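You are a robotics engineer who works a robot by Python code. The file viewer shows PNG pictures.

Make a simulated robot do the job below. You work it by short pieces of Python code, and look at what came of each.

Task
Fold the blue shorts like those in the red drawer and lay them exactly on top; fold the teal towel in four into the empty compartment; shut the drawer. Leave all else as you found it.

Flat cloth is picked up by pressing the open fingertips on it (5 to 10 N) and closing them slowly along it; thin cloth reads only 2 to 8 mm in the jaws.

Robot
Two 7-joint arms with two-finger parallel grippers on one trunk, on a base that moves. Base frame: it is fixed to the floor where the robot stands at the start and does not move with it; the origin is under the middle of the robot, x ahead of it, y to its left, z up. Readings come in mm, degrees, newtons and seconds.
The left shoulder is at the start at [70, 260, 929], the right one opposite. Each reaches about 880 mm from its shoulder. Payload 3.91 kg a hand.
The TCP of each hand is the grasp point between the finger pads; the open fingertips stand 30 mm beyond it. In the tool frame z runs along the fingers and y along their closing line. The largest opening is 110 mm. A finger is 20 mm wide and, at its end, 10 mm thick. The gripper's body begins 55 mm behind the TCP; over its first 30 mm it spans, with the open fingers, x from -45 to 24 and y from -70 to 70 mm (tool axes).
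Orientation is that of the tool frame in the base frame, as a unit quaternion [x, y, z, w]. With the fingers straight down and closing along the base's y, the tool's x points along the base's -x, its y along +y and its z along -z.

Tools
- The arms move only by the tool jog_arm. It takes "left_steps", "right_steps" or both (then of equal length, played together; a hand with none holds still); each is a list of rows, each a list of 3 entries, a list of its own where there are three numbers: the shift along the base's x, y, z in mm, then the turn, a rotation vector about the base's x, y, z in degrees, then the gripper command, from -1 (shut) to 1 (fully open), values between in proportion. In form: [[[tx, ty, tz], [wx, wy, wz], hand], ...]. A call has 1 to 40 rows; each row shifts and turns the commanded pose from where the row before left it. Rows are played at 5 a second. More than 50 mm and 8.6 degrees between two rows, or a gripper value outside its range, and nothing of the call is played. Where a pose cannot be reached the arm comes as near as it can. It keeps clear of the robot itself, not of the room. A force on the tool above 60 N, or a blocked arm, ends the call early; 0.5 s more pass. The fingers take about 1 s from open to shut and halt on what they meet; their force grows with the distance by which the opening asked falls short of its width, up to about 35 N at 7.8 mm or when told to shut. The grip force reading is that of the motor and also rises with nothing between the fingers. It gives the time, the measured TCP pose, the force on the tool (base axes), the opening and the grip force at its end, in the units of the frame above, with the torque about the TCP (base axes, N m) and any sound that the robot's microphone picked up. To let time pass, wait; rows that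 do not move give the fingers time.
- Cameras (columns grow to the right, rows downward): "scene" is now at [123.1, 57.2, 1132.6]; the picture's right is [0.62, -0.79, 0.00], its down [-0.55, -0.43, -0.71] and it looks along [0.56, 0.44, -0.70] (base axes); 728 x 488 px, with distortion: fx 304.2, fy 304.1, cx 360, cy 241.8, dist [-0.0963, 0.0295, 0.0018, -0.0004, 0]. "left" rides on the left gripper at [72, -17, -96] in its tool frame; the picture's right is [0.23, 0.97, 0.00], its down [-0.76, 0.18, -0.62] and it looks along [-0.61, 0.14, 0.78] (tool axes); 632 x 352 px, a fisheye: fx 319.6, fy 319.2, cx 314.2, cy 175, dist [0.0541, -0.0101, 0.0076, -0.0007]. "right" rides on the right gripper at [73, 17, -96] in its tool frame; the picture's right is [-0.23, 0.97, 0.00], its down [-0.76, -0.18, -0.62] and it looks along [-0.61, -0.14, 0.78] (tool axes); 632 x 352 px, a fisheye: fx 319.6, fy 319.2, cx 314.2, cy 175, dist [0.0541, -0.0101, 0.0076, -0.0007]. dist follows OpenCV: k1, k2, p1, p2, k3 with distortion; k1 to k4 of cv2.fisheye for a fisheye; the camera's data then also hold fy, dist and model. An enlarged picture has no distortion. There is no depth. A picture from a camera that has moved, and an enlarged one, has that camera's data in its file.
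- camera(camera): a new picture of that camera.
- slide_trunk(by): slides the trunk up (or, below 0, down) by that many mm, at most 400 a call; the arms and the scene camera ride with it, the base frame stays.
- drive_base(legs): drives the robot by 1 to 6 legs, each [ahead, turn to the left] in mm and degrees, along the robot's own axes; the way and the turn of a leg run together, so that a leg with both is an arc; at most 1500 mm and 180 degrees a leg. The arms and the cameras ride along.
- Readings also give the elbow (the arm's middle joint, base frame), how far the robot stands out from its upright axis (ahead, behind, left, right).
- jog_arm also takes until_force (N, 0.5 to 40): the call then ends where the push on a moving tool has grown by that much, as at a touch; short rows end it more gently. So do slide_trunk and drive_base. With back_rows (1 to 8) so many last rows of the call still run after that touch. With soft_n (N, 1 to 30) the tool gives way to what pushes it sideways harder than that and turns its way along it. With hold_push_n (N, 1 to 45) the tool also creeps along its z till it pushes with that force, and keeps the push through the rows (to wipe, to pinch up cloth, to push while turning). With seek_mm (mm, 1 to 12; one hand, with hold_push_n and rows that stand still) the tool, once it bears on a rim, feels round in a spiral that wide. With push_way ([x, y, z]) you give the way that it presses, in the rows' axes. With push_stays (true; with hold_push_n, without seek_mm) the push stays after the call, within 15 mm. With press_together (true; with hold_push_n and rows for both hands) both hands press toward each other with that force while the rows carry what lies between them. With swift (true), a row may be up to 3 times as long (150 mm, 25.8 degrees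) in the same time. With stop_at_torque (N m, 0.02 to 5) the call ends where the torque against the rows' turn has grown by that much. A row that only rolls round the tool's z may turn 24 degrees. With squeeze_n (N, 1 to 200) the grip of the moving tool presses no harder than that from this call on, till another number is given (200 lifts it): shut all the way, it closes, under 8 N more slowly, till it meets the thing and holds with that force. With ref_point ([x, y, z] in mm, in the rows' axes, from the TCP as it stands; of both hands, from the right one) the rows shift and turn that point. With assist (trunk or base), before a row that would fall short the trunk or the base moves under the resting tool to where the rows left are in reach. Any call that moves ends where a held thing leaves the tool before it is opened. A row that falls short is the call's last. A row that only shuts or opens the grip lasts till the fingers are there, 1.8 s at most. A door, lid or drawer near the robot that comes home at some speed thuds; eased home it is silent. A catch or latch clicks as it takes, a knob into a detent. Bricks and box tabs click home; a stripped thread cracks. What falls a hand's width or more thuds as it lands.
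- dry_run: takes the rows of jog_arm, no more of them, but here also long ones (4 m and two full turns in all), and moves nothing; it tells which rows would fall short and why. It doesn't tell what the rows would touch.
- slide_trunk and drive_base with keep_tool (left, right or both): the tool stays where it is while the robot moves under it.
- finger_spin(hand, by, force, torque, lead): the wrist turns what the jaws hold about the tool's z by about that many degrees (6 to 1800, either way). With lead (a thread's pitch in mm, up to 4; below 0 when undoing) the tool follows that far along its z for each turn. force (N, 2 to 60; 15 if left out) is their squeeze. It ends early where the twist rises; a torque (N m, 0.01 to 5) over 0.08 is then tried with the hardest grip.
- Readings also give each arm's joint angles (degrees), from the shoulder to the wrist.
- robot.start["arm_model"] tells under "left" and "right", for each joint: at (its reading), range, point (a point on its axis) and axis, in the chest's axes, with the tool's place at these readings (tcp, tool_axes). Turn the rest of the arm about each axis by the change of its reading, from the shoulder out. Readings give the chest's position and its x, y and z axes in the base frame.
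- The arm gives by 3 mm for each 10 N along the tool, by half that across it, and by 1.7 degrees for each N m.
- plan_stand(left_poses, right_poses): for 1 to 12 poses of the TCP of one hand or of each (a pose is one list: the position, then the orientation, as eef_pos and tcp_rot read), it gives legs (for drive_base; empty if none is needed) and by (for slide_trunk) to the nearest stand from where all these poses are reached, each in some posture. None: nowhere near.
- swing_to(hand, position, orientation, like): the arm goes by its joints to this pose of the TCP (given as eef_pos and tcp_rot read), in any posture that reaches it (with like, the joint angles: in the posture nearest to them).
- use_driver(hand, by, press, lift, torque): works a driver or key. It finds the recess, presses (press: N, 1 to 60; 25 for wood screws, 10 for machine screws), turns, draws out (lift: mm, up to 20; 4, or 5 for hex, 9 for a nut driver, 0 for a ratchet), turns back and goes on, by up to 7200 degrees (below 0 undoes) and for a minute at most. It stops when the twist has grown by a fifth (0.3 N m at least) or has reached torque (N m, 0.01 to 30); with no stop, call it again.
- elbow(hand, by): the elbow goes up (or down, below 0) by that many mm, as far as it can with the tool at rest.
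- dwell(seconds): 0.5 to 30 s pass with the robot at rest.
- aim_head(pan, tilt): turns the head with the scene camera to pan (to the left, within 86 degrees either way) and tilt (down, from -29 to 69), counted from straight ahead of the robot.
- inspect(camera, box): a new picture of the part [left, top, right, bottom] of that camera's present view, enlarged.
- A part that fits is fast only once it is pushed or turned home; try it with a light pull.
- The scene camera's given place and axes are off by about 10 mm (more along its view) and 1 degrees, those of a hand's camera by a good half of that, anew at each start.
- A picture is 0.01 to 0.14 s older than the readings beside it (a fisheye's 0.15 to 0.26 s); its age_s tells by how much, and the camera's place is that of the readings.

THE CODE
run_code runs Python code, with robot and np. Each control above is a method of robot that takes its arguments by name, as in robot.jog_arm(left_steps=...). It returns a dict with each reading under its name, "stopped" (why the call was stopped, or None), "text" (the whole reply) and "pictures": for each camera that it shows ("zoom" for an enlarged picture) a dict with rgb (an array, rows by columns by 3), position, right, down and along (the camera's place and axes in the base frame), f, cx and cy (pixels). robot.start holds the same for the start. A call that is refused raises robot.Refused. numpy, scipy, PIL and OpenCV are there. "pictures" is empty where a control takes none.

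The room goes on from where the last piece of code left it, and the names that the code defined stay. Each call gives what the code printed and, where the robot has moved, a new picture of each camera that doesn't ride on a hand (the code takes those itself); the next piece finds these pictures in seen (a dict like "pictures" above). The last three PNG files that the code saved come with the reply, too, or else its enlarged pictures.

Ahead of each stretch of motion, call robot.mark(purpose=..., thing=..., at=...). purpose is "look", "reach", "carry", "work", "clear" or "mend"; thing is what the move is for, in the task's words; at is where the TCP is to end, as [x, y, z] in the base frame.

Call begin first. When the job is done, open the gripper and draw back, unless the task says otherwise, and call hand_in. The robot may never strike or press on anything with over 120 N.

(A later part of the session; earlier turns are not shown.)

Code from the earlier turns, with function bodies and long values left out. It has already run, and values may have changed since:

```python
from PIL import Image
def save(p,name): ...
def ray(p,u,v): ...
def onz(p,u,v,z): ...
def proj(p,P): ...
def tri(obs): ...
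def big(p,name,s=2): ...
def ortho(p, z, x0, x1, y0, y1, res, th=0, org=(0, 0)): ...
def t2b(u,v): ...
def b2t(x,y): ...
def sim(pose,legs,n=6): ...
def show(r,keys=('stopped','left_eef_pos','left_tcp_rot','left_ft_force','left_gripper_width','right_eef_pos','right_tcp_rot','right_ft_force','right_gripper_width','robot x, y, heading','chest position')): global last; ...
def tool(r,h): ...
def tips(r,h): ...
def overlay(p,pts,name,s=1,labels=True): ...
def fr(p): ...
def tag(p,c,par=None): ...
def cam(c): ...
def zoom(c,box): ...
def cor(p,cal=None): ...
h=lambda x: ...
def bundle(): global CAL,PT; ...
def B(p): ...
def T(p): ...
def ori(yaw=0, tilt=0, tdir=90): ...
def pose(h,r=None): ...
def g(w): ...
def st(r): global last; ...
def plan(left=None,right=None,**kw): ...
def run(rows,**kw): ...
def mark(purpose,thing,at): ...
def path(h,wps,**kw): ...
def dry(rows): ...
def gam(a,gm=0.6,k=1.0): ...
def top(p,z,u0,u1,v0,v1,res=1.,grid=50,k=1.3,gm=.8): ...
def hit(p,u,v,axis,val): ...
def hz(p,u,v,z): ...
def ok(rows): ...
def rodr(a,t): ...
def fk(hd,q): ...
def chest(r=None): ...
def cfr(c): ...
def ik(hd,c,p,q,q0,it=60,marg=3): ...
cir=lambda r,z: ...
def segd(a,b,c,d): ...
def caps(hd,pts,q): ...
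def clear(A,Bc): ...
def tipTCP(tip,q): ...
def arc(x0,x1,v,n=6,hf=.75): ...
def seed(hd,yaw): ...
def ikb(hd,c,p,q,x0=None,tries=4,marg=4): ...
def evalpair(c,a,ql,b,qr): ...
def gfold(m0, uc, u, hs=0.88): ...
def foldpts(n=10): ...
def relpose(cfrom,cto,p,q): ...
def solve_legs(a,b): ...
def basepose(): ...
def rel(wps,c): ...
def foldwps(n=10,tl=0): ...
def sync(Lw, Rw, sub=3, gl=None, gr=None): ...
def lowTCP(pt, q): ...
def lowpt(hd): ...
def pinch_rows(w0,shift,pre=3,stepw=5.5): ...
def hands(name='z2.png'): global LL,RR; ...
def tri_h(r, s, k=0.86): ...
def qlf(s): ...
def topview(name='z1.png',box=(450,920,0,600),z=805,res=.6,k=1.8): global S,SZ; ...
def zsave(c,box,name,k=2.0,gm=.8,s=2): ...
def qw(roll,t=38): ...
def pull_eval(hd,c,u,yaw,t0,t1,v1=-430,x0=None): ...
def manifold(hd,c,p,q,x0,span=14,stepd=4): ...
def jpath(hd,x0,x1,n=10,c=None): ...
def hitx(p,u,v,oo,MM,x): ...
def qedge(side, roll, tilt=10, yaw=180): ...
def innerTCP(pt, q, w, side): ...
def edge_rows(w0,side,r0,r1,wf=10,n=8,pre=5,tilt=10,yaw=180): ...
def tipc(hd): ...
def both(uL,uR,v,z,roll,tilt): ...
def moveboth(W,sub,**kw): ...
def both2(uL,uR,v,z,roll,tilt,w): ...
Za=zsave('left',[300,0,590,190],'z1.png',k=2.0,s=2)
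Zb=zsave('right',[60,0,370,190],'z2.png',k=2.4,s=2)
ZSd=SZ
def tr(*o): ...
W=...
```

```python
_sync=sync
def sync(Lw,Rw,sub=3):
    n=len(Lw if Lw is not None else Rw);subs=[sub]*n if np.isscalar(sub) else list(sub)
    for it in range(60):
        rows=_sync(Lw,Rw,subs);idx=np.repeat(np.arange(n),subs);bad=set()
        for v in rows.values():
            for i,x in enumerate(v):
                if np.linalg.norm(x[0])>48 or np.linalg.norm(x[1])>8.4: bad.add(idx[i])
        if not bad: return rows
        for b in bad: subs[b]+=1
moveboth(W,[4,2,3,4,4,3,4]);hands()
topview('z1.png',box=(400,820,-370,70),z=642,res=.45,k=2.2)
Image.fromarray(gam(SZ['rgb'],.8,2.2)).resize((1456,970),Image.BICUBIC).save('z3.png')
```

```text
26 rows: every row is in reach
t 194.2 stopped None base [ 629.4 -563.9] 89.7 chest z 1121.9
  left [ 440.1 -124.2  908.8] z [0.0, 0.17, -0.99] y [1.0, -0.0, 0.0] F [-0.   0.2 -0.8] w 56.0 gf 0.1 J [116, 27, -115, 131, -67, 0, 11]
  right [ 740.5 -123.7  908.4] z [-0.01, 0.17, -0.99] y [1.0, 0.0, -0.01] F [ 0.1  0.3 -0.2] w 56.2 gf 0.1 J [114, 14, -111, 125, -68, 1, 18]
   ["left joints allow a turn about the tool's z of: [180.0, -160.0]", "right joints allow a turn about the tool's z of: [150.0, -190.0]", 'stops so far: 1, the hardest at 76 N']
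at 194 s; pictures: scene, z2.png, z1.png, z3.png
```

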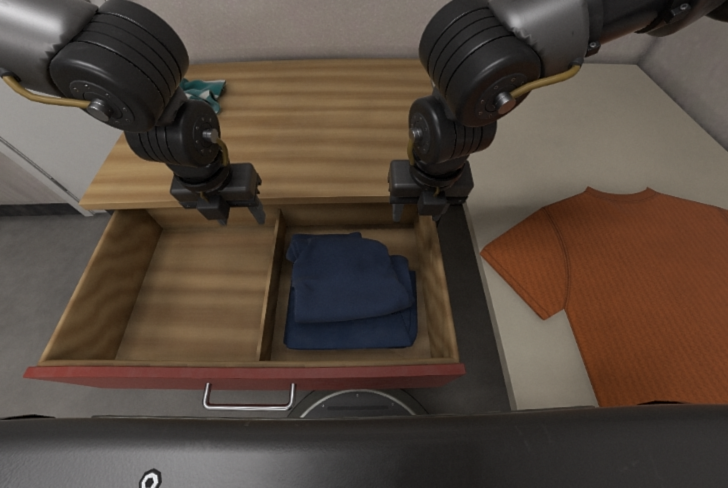

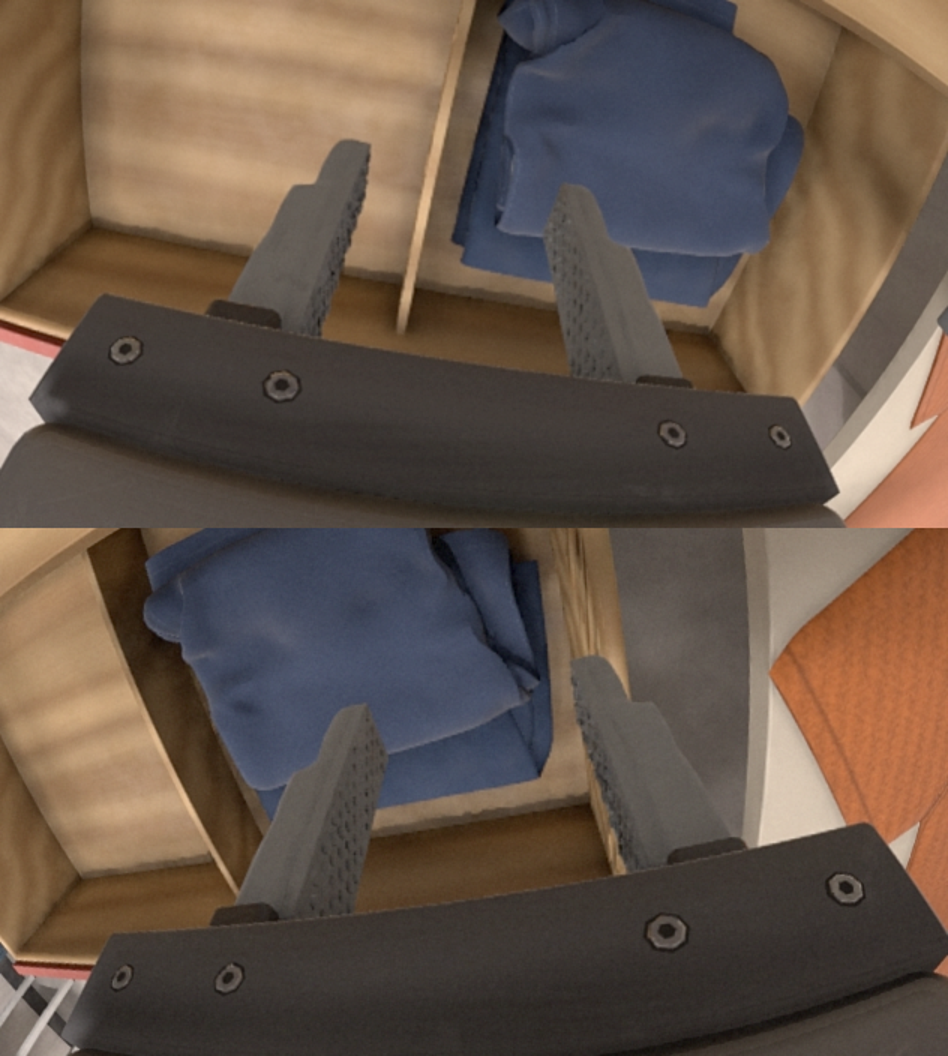

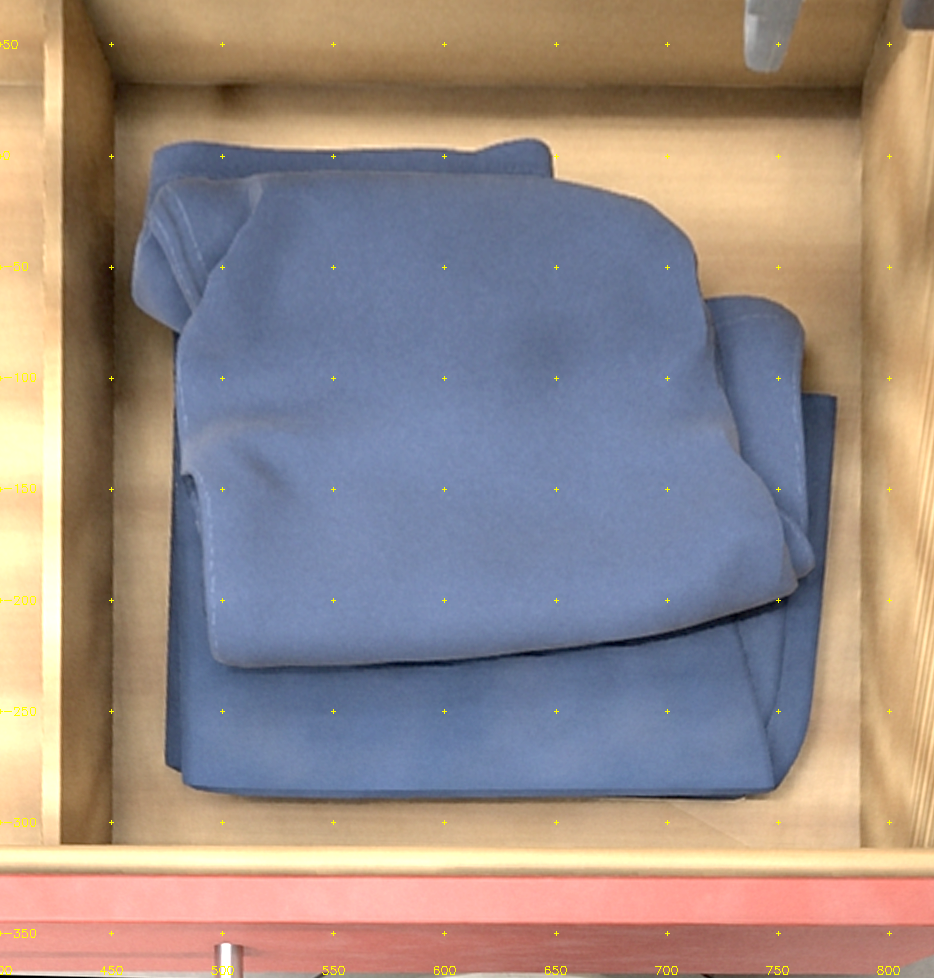

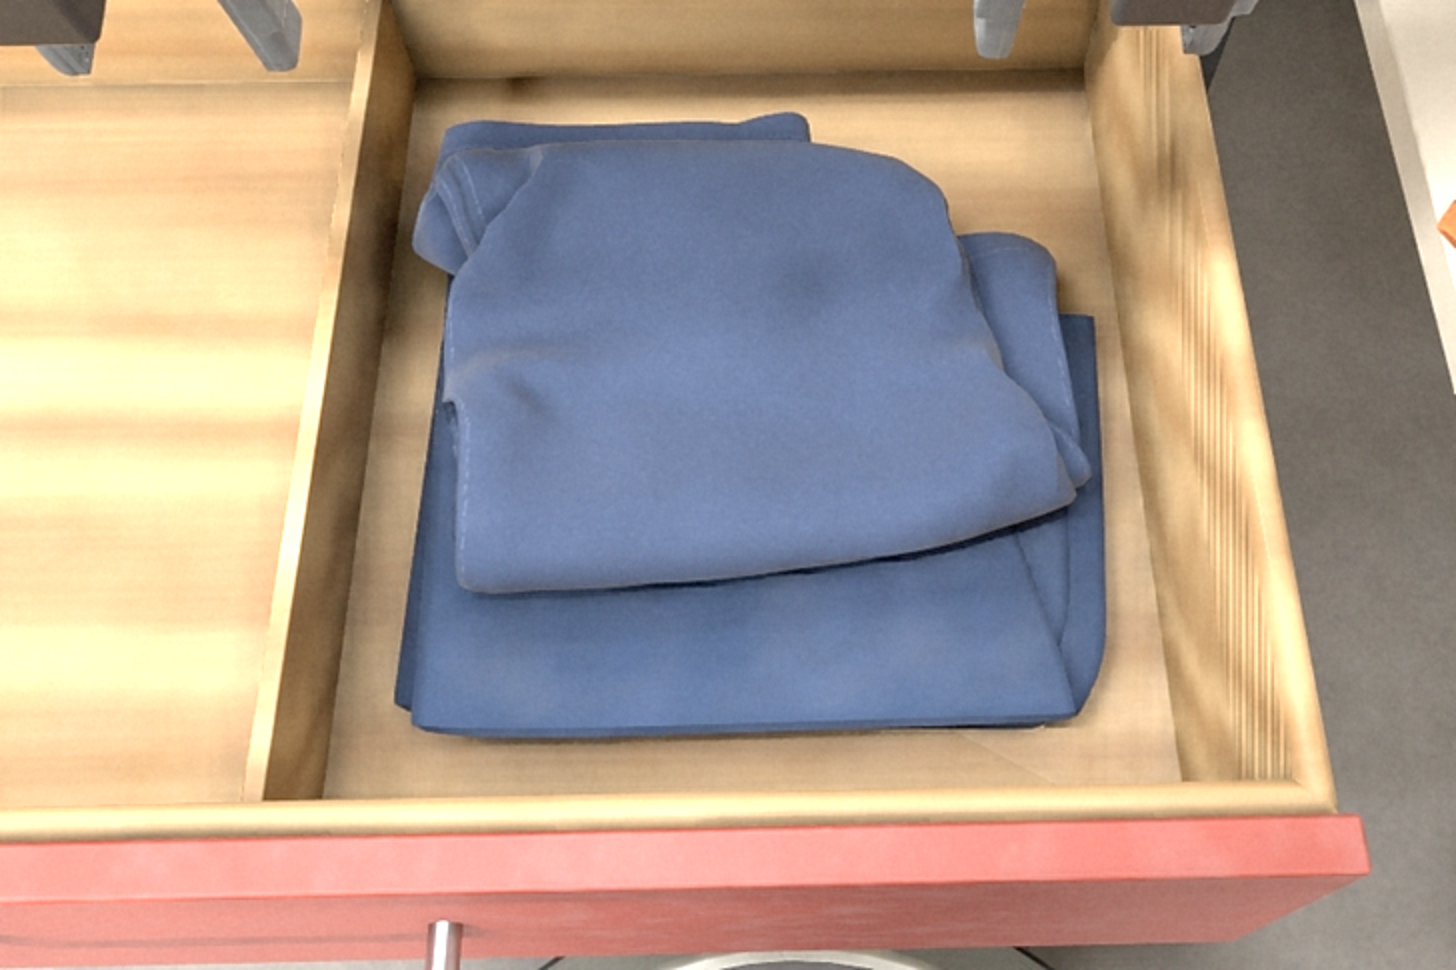

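```python
Za=zsave('left',[310,0,560,190],'z1.png',k=2.0,s=2);Zb=zsave('right',[230,0,390,170],'z2.png',k=2.6,s=2)
ZSd=SZ;Zc=zsave('scene',[355,225,435,325],'z3.png',k=2.6,s=2)
```

```text
at 194 s; pictures: z1.png, z2.png, z3.png
```

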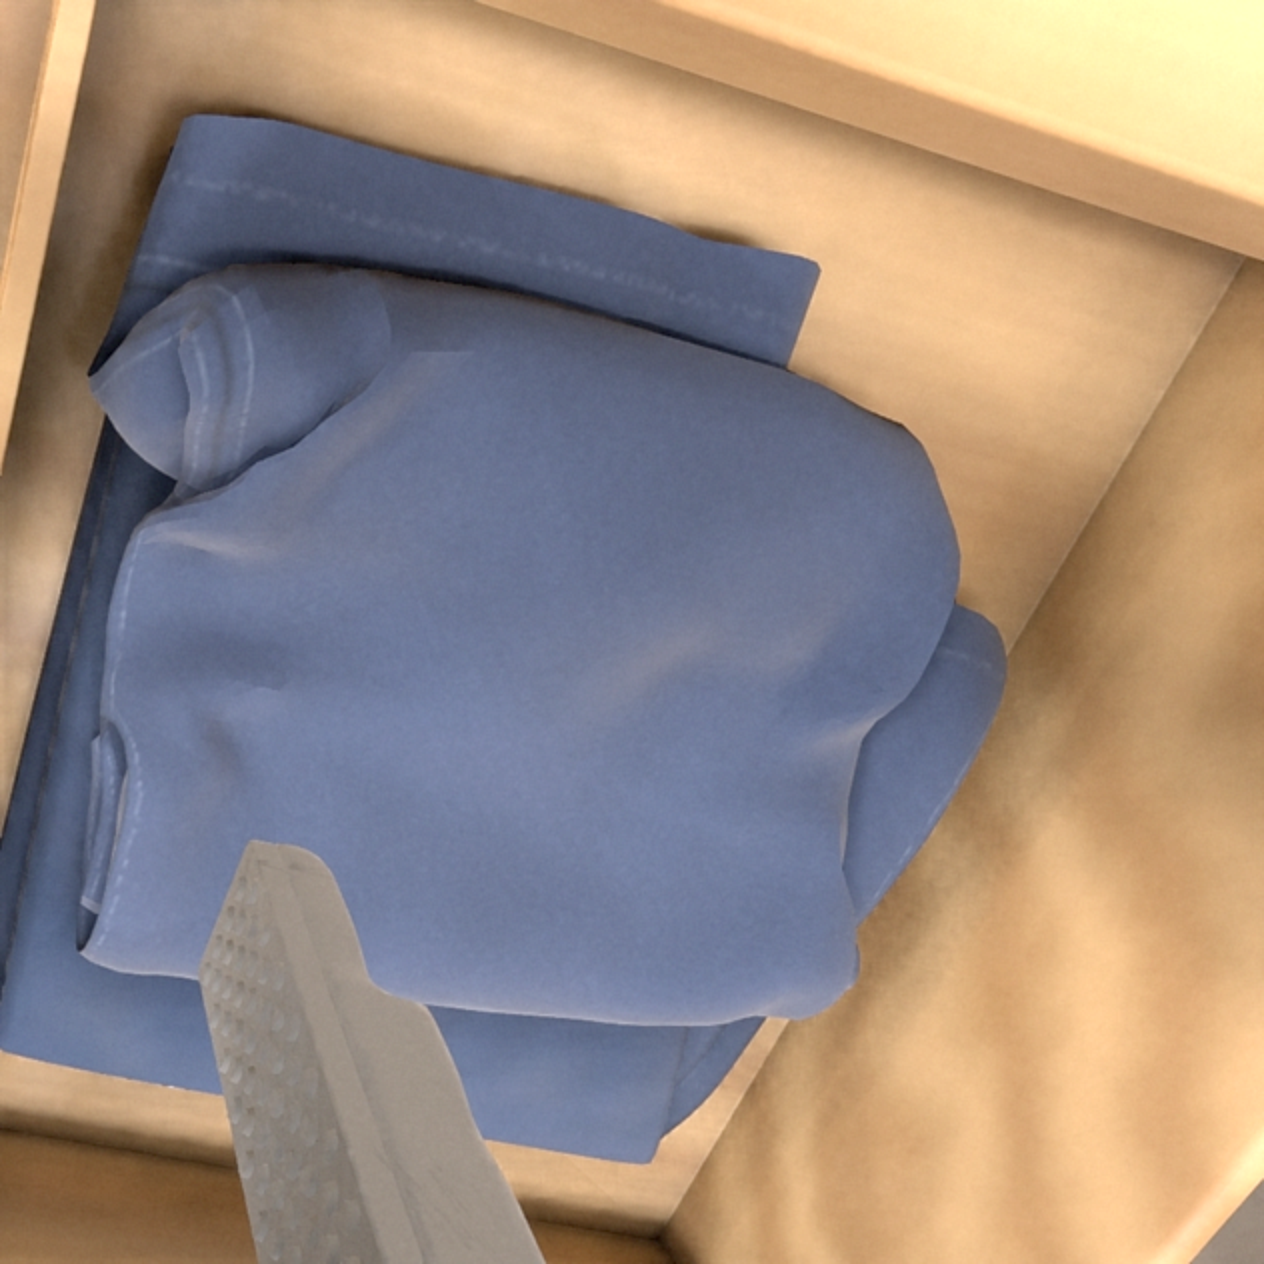

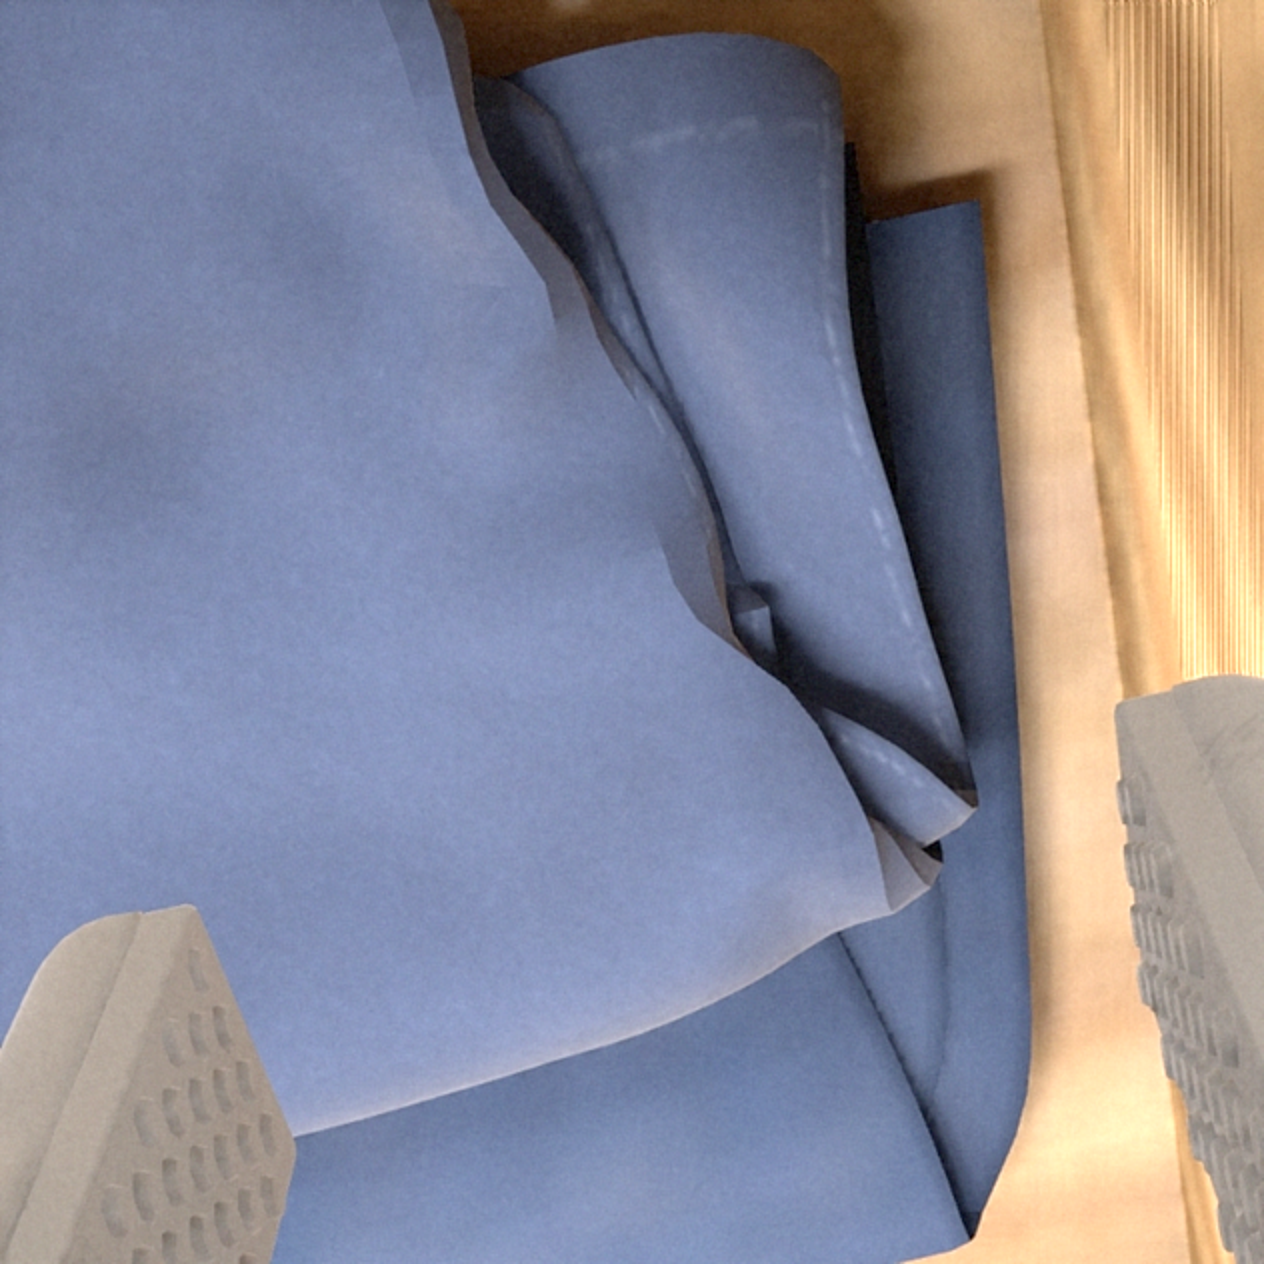

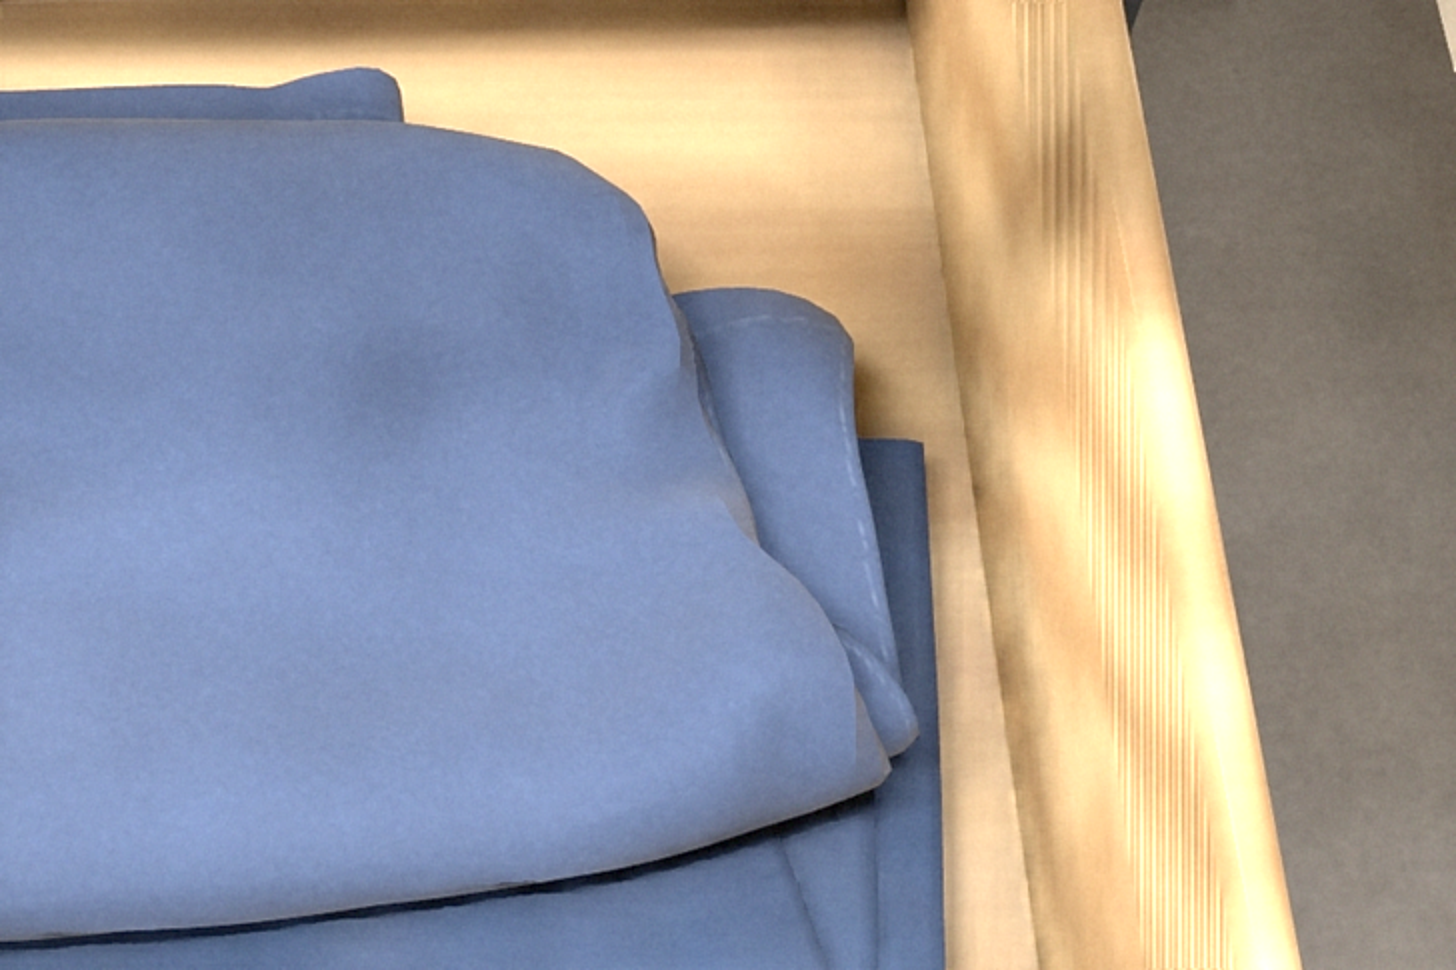

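```python
mark('mend','blue shorts',[692,-262,673])
W=[both2(515,695,-108,750,0,14,56),both2(526,686,-104,690,0,16,56),both2(526,686,-104,642,0,16,56),both2(526,688,-160,642,0,10,56)]
moveboth(W,[4,2,3,4]);hands()
topview('z1.png',box=(400,820,-370,70),z=642,res=.45,k=2.2)
```

```text
13 rows: every row is in reach
t 197.2 stopped None base [ 629.4 -563.9] 89.7 chest z 1121.0
  left [ 526. -166.  672.] z [-0.01, 0.18, -0.98] y [1.0, 0.0, -0.01] F [-0.2  2.3  2.5] w 56.0 gf 0.5 J [83, 7, -126, 113, -61, -30, 14]
  right [ 687.7 -165.2  672.2] z [0.0, 0.18, -0.98] y [1.0, -0.0, 0.0] F [0.2 2.5 3.3] w 56.4 gf 0.1 J [84, 0, -126, 108, -60, -26, 16]
   ["left joints allow a turn about the tool's z of: [190.0, -160.0]", "right joints allow a turn about the tool's z of: [160.0, -190.0]", 'stops so far: 1, the hardest at 76 N']
at 197 s; pictures: scene, z2.png, z1.png
```

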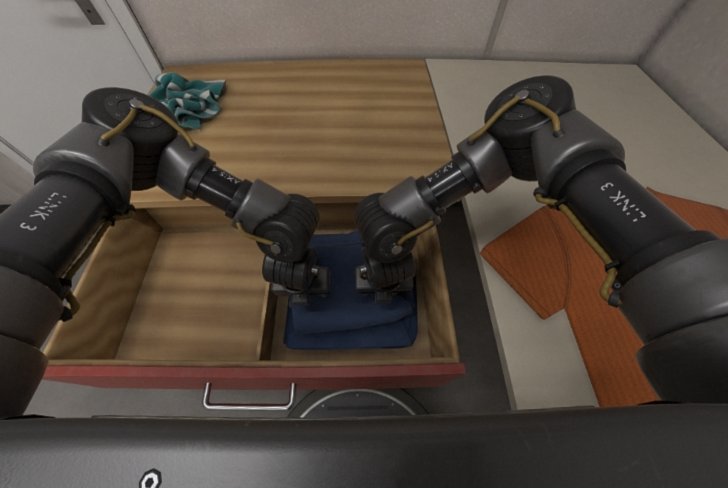

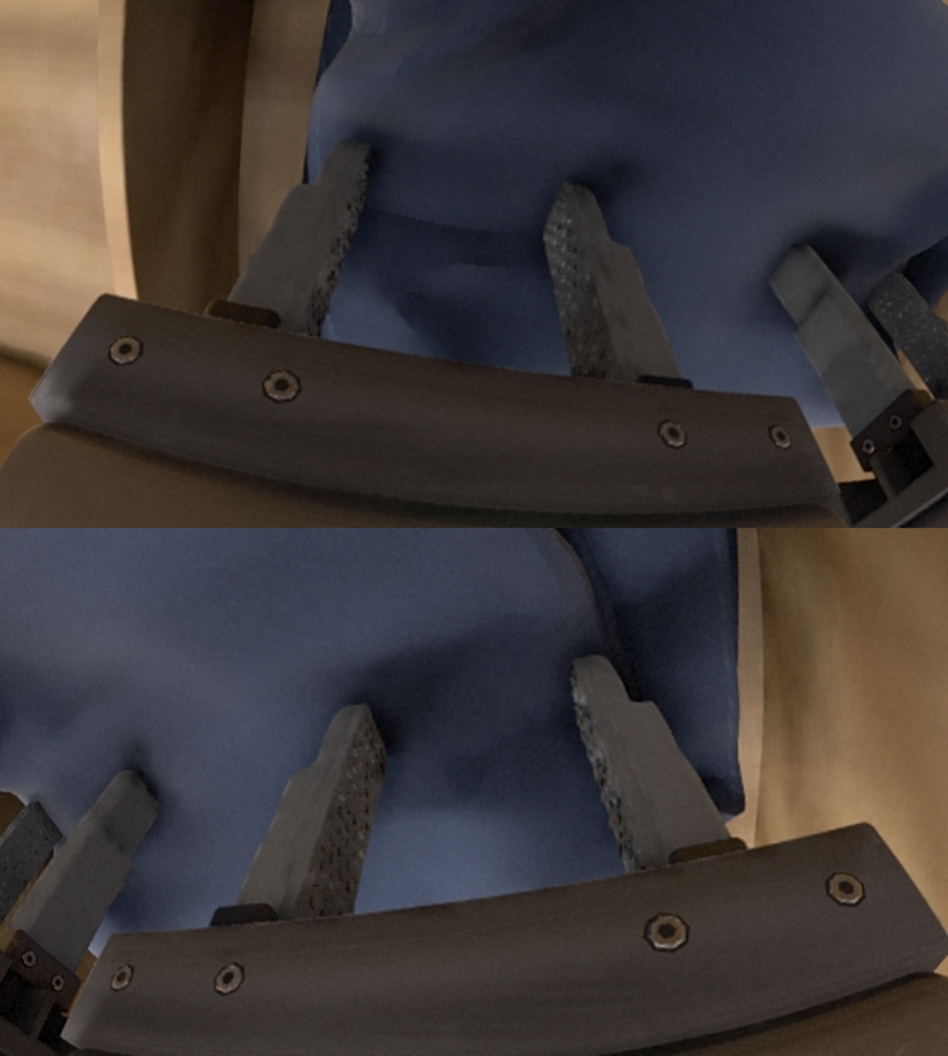

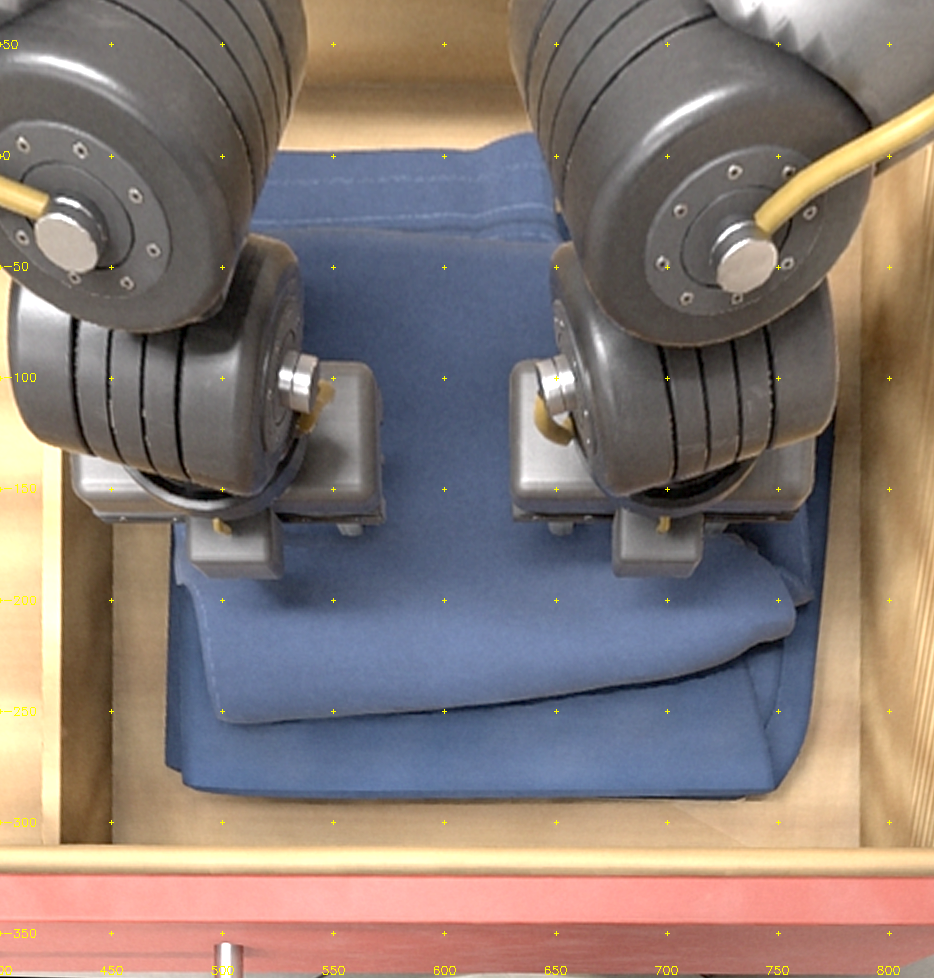

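```python
moveboth([both2(526,690,-215,642,0,4,56)],[4]);hands()
topview('z1.png',box=(400,820,-370,70),z=642,res=.45,k=2.2)
Zb=zsave('right',[340,0,520,240],'z3.png',k=2.6,s=1.6)
```

```text
4 rows: every row is in reach
t 198.7 stopped None base [ 629.4 -563.9] 89.7 chest z 1121.9
  left [ 526.4 -218.   671.9] z [0.0, 0.07, -1.0] y [1.0, 0.0, 0.0] F [0.1 1.7 1.8] w 56.0 gf 0.1 J [82, 7, -126, 118, -61, -28, 19]
  right [ 690.4 -216.5  672.2] z [-0.0, 0.07, -1.0] y [1.0, -0.0, -0.0] F [-0.2  2.4  3.1] w 56.2 gf 0.1 J [82, 0, -125, 114, -62, -24, 21]
   ["left joints allow a turn about the tool's z of: [190.0, -150.0]", "right joints allow a turn about the tool's z of: [150.0, -200.0]", 'stops so far: 1, the hardest at 76 N']
at 199 s; pictures: scene, z2.png, z1.png, z3.png
```

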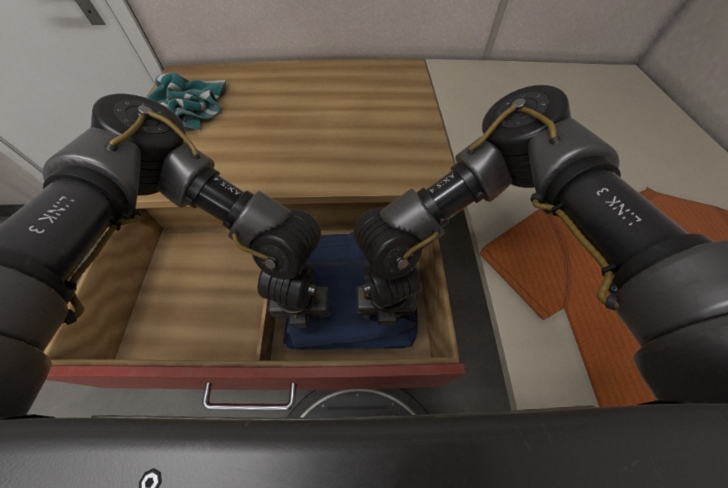

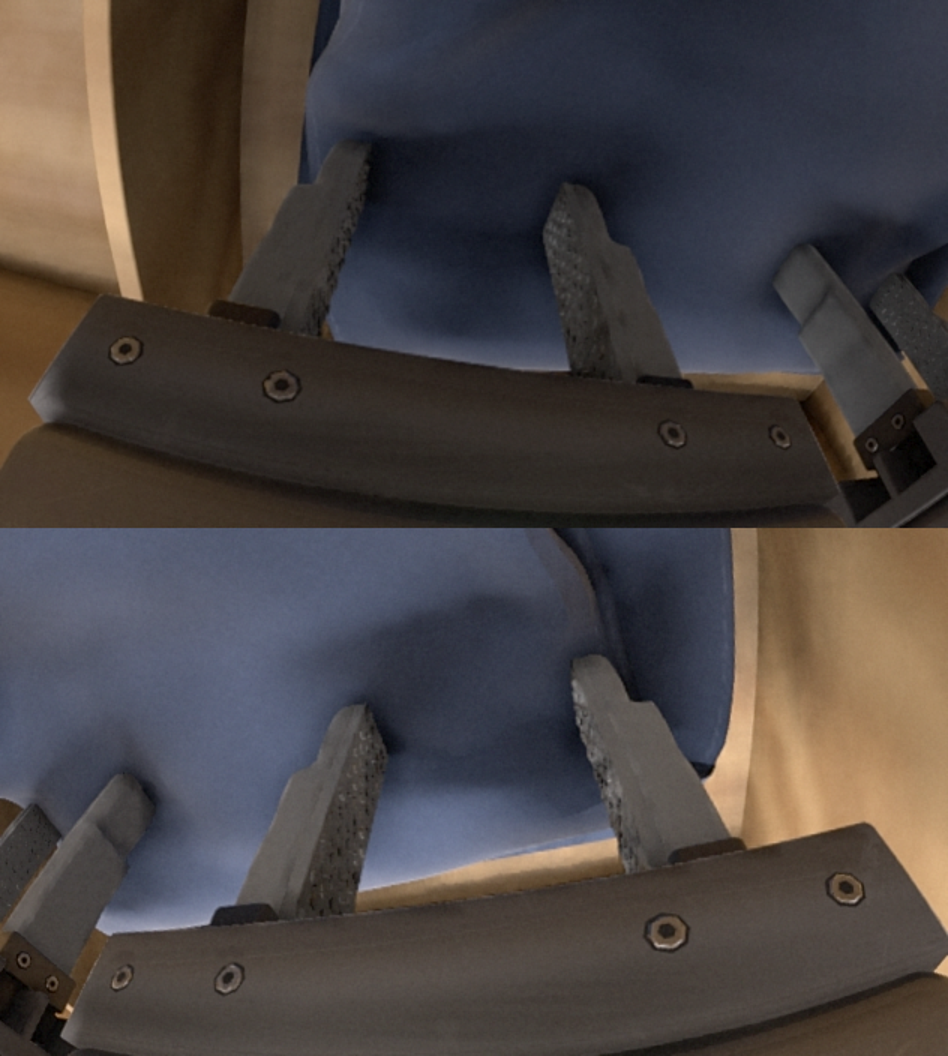

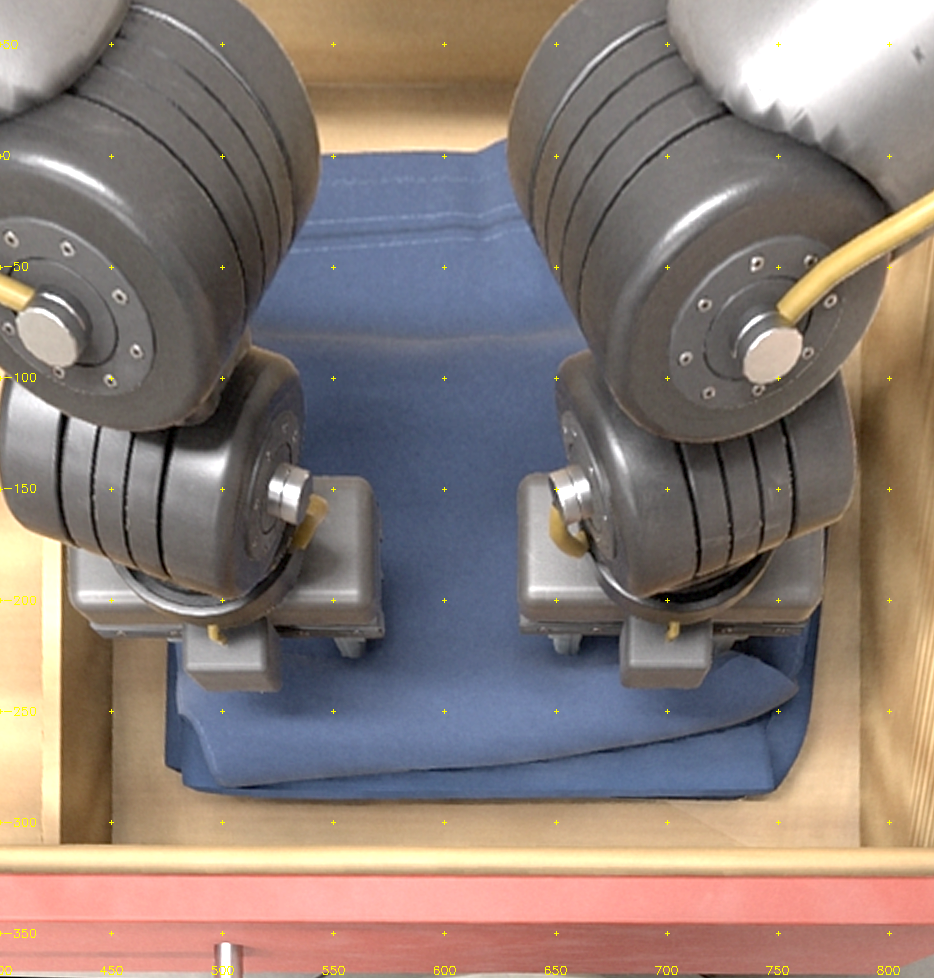

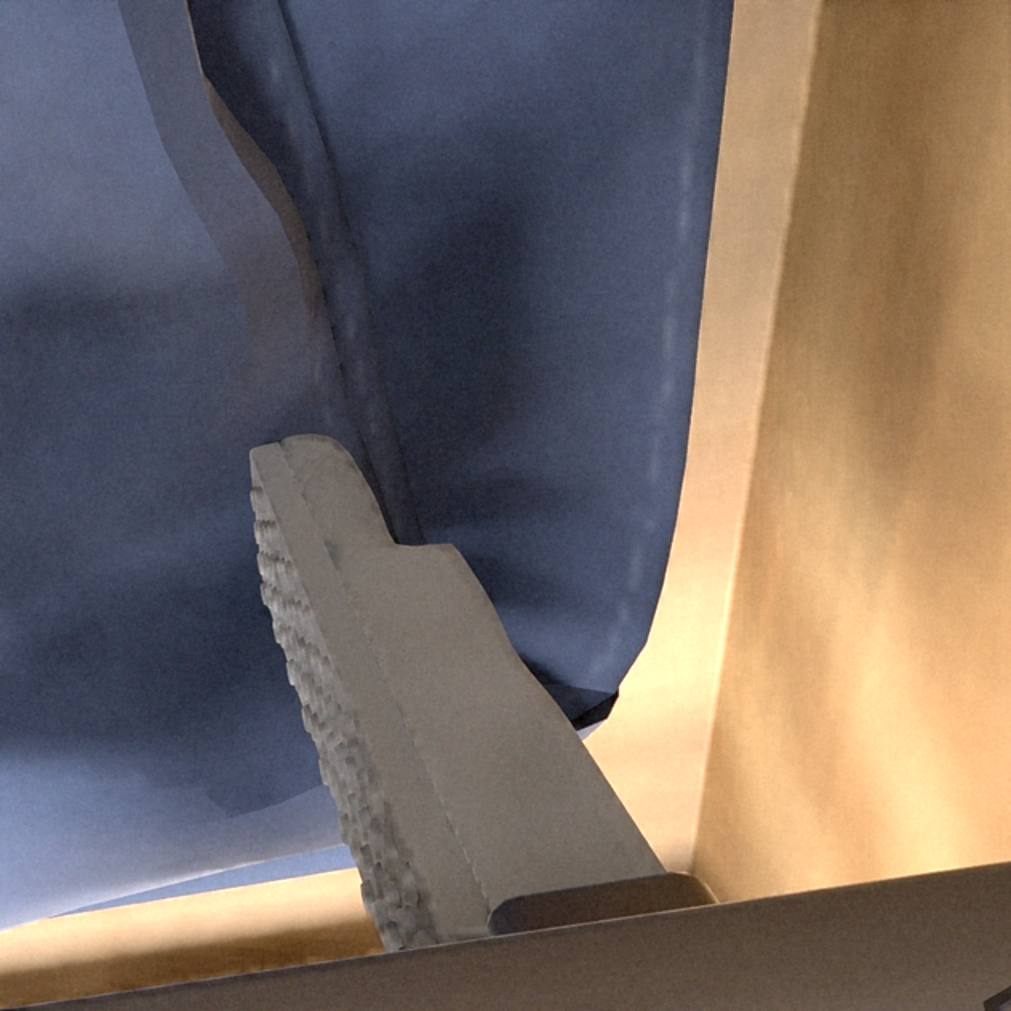

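```python
def one(side,u,v,z,roll,tilt,w):
    a=qedge(side,roll,tilt);return (tipTCP([u,v,z],a),a,g(w))
W=[(one(-1,526,-246,642,0,0,56),one(1,692,-270,642,0,0,56)),(one(-1,526,-246,700,0,0,56),one(1,692,-270,700,0,0,56)),both2(440,740,-140,880,0,8,56)]
moveboth(W,[4,3,5]);hands()
topview('z1.png',box=(400,820,-370,70),z=642,res=.45,k=2.2)
Image.fromarray(gam(SZ['rgb'],.8,2.2)).resize((1456,970),Image.BICUBIC).save('z3.png')
```

```text
14 rows: every row is in reach
t 202.9 stopped None base [ 629.4 -563.9] 89.7 chest z 1121.6
  left [ 440.2 -144.   909.2] z [0.0, 0.14, -0.99] y [1.0, -0.0, 0.0] F [-0.1  0.2 -0.6] w 56.0 gf 0.1 J [116, 27, -114, 134, -68, 1, 14]
  right [ 739.  -146.3  908.5] z [0.0, 0.13, -0.99] y [1.0, -0.0, 0.0] F [-0.1  0.1  0.1] w 56.2 gf 0.0 J [113, 14, -109, 128, -69, 3, 22]
   ["left joints allow a turn about the tool's z of: [180.0, -150.0]", "right joints allow a turn about the tool's z of: [150.0, -190.0]", 'stops so far: 1, the hardest at 76 N']
at 203 s; pictures: scene, z2.png, z1.png, z3.png
```

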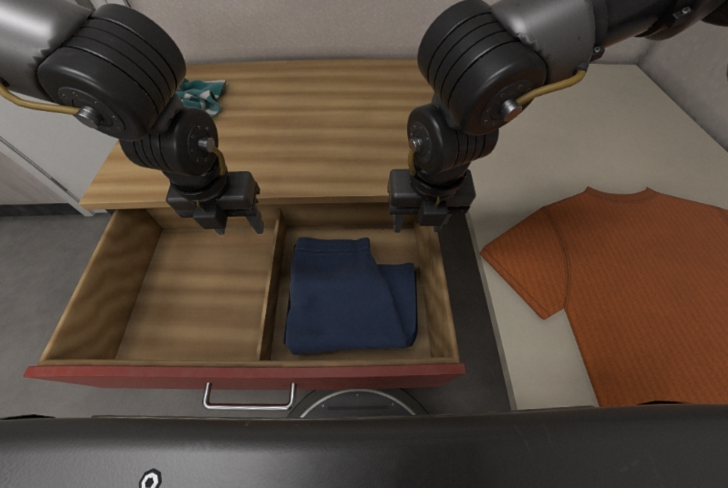

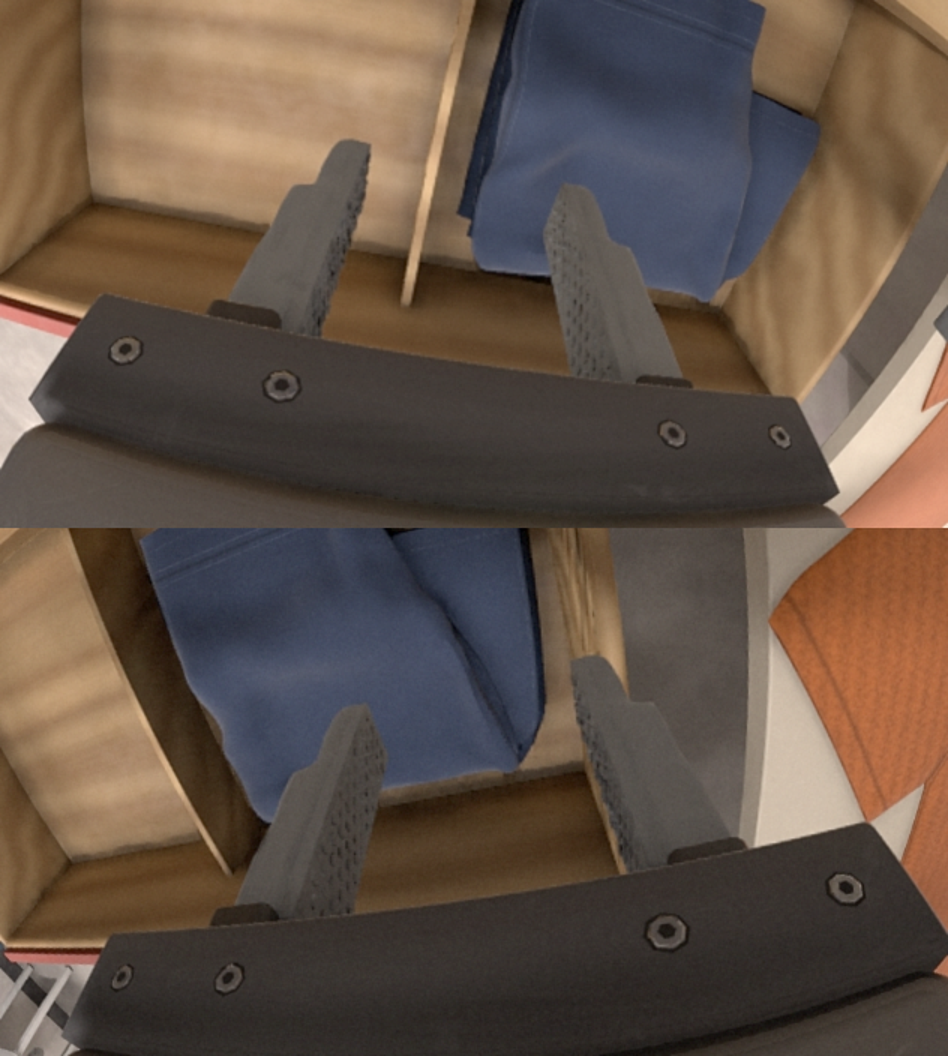

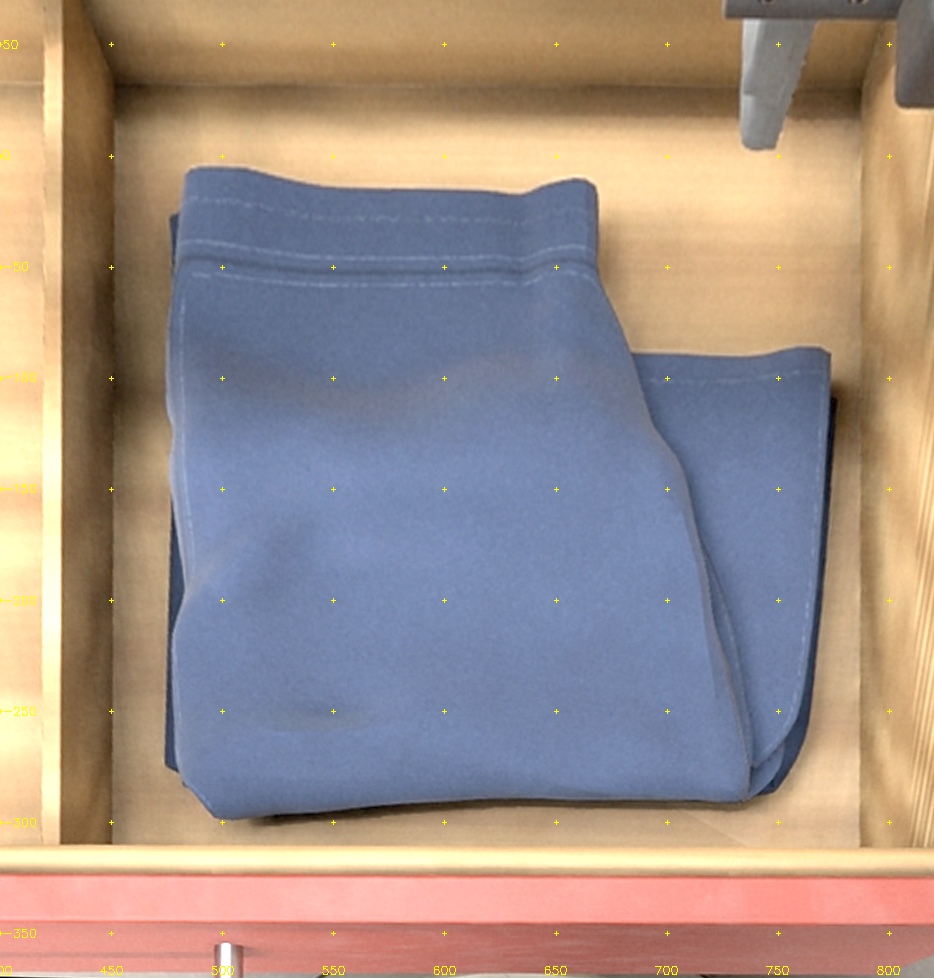

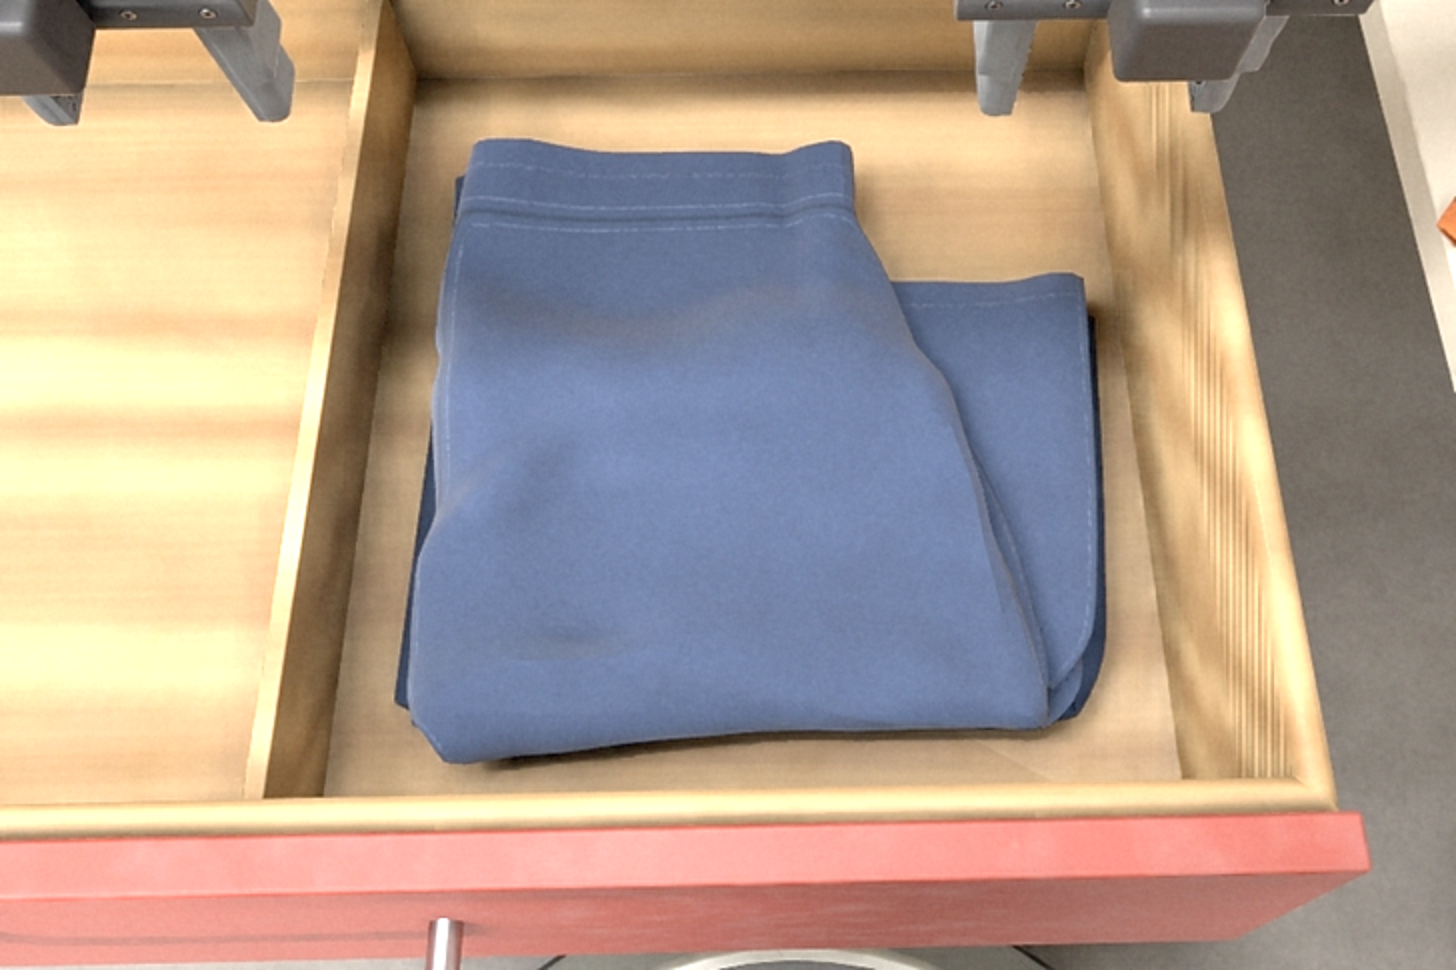

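```python
Zb=zsave('right',[200,0,390,180],'z1.png',k=2.6,s=1.6);Za=zsave('left',[290,0,420,190],'z2.png',k=2.4,s=1.6)
Zt=zsave('scene',[140,55,240,140],'z3.png',k=1.6,s=1.6)
```

```text
at 203 s; pictures: z1.png, z2.png, z3.png
```

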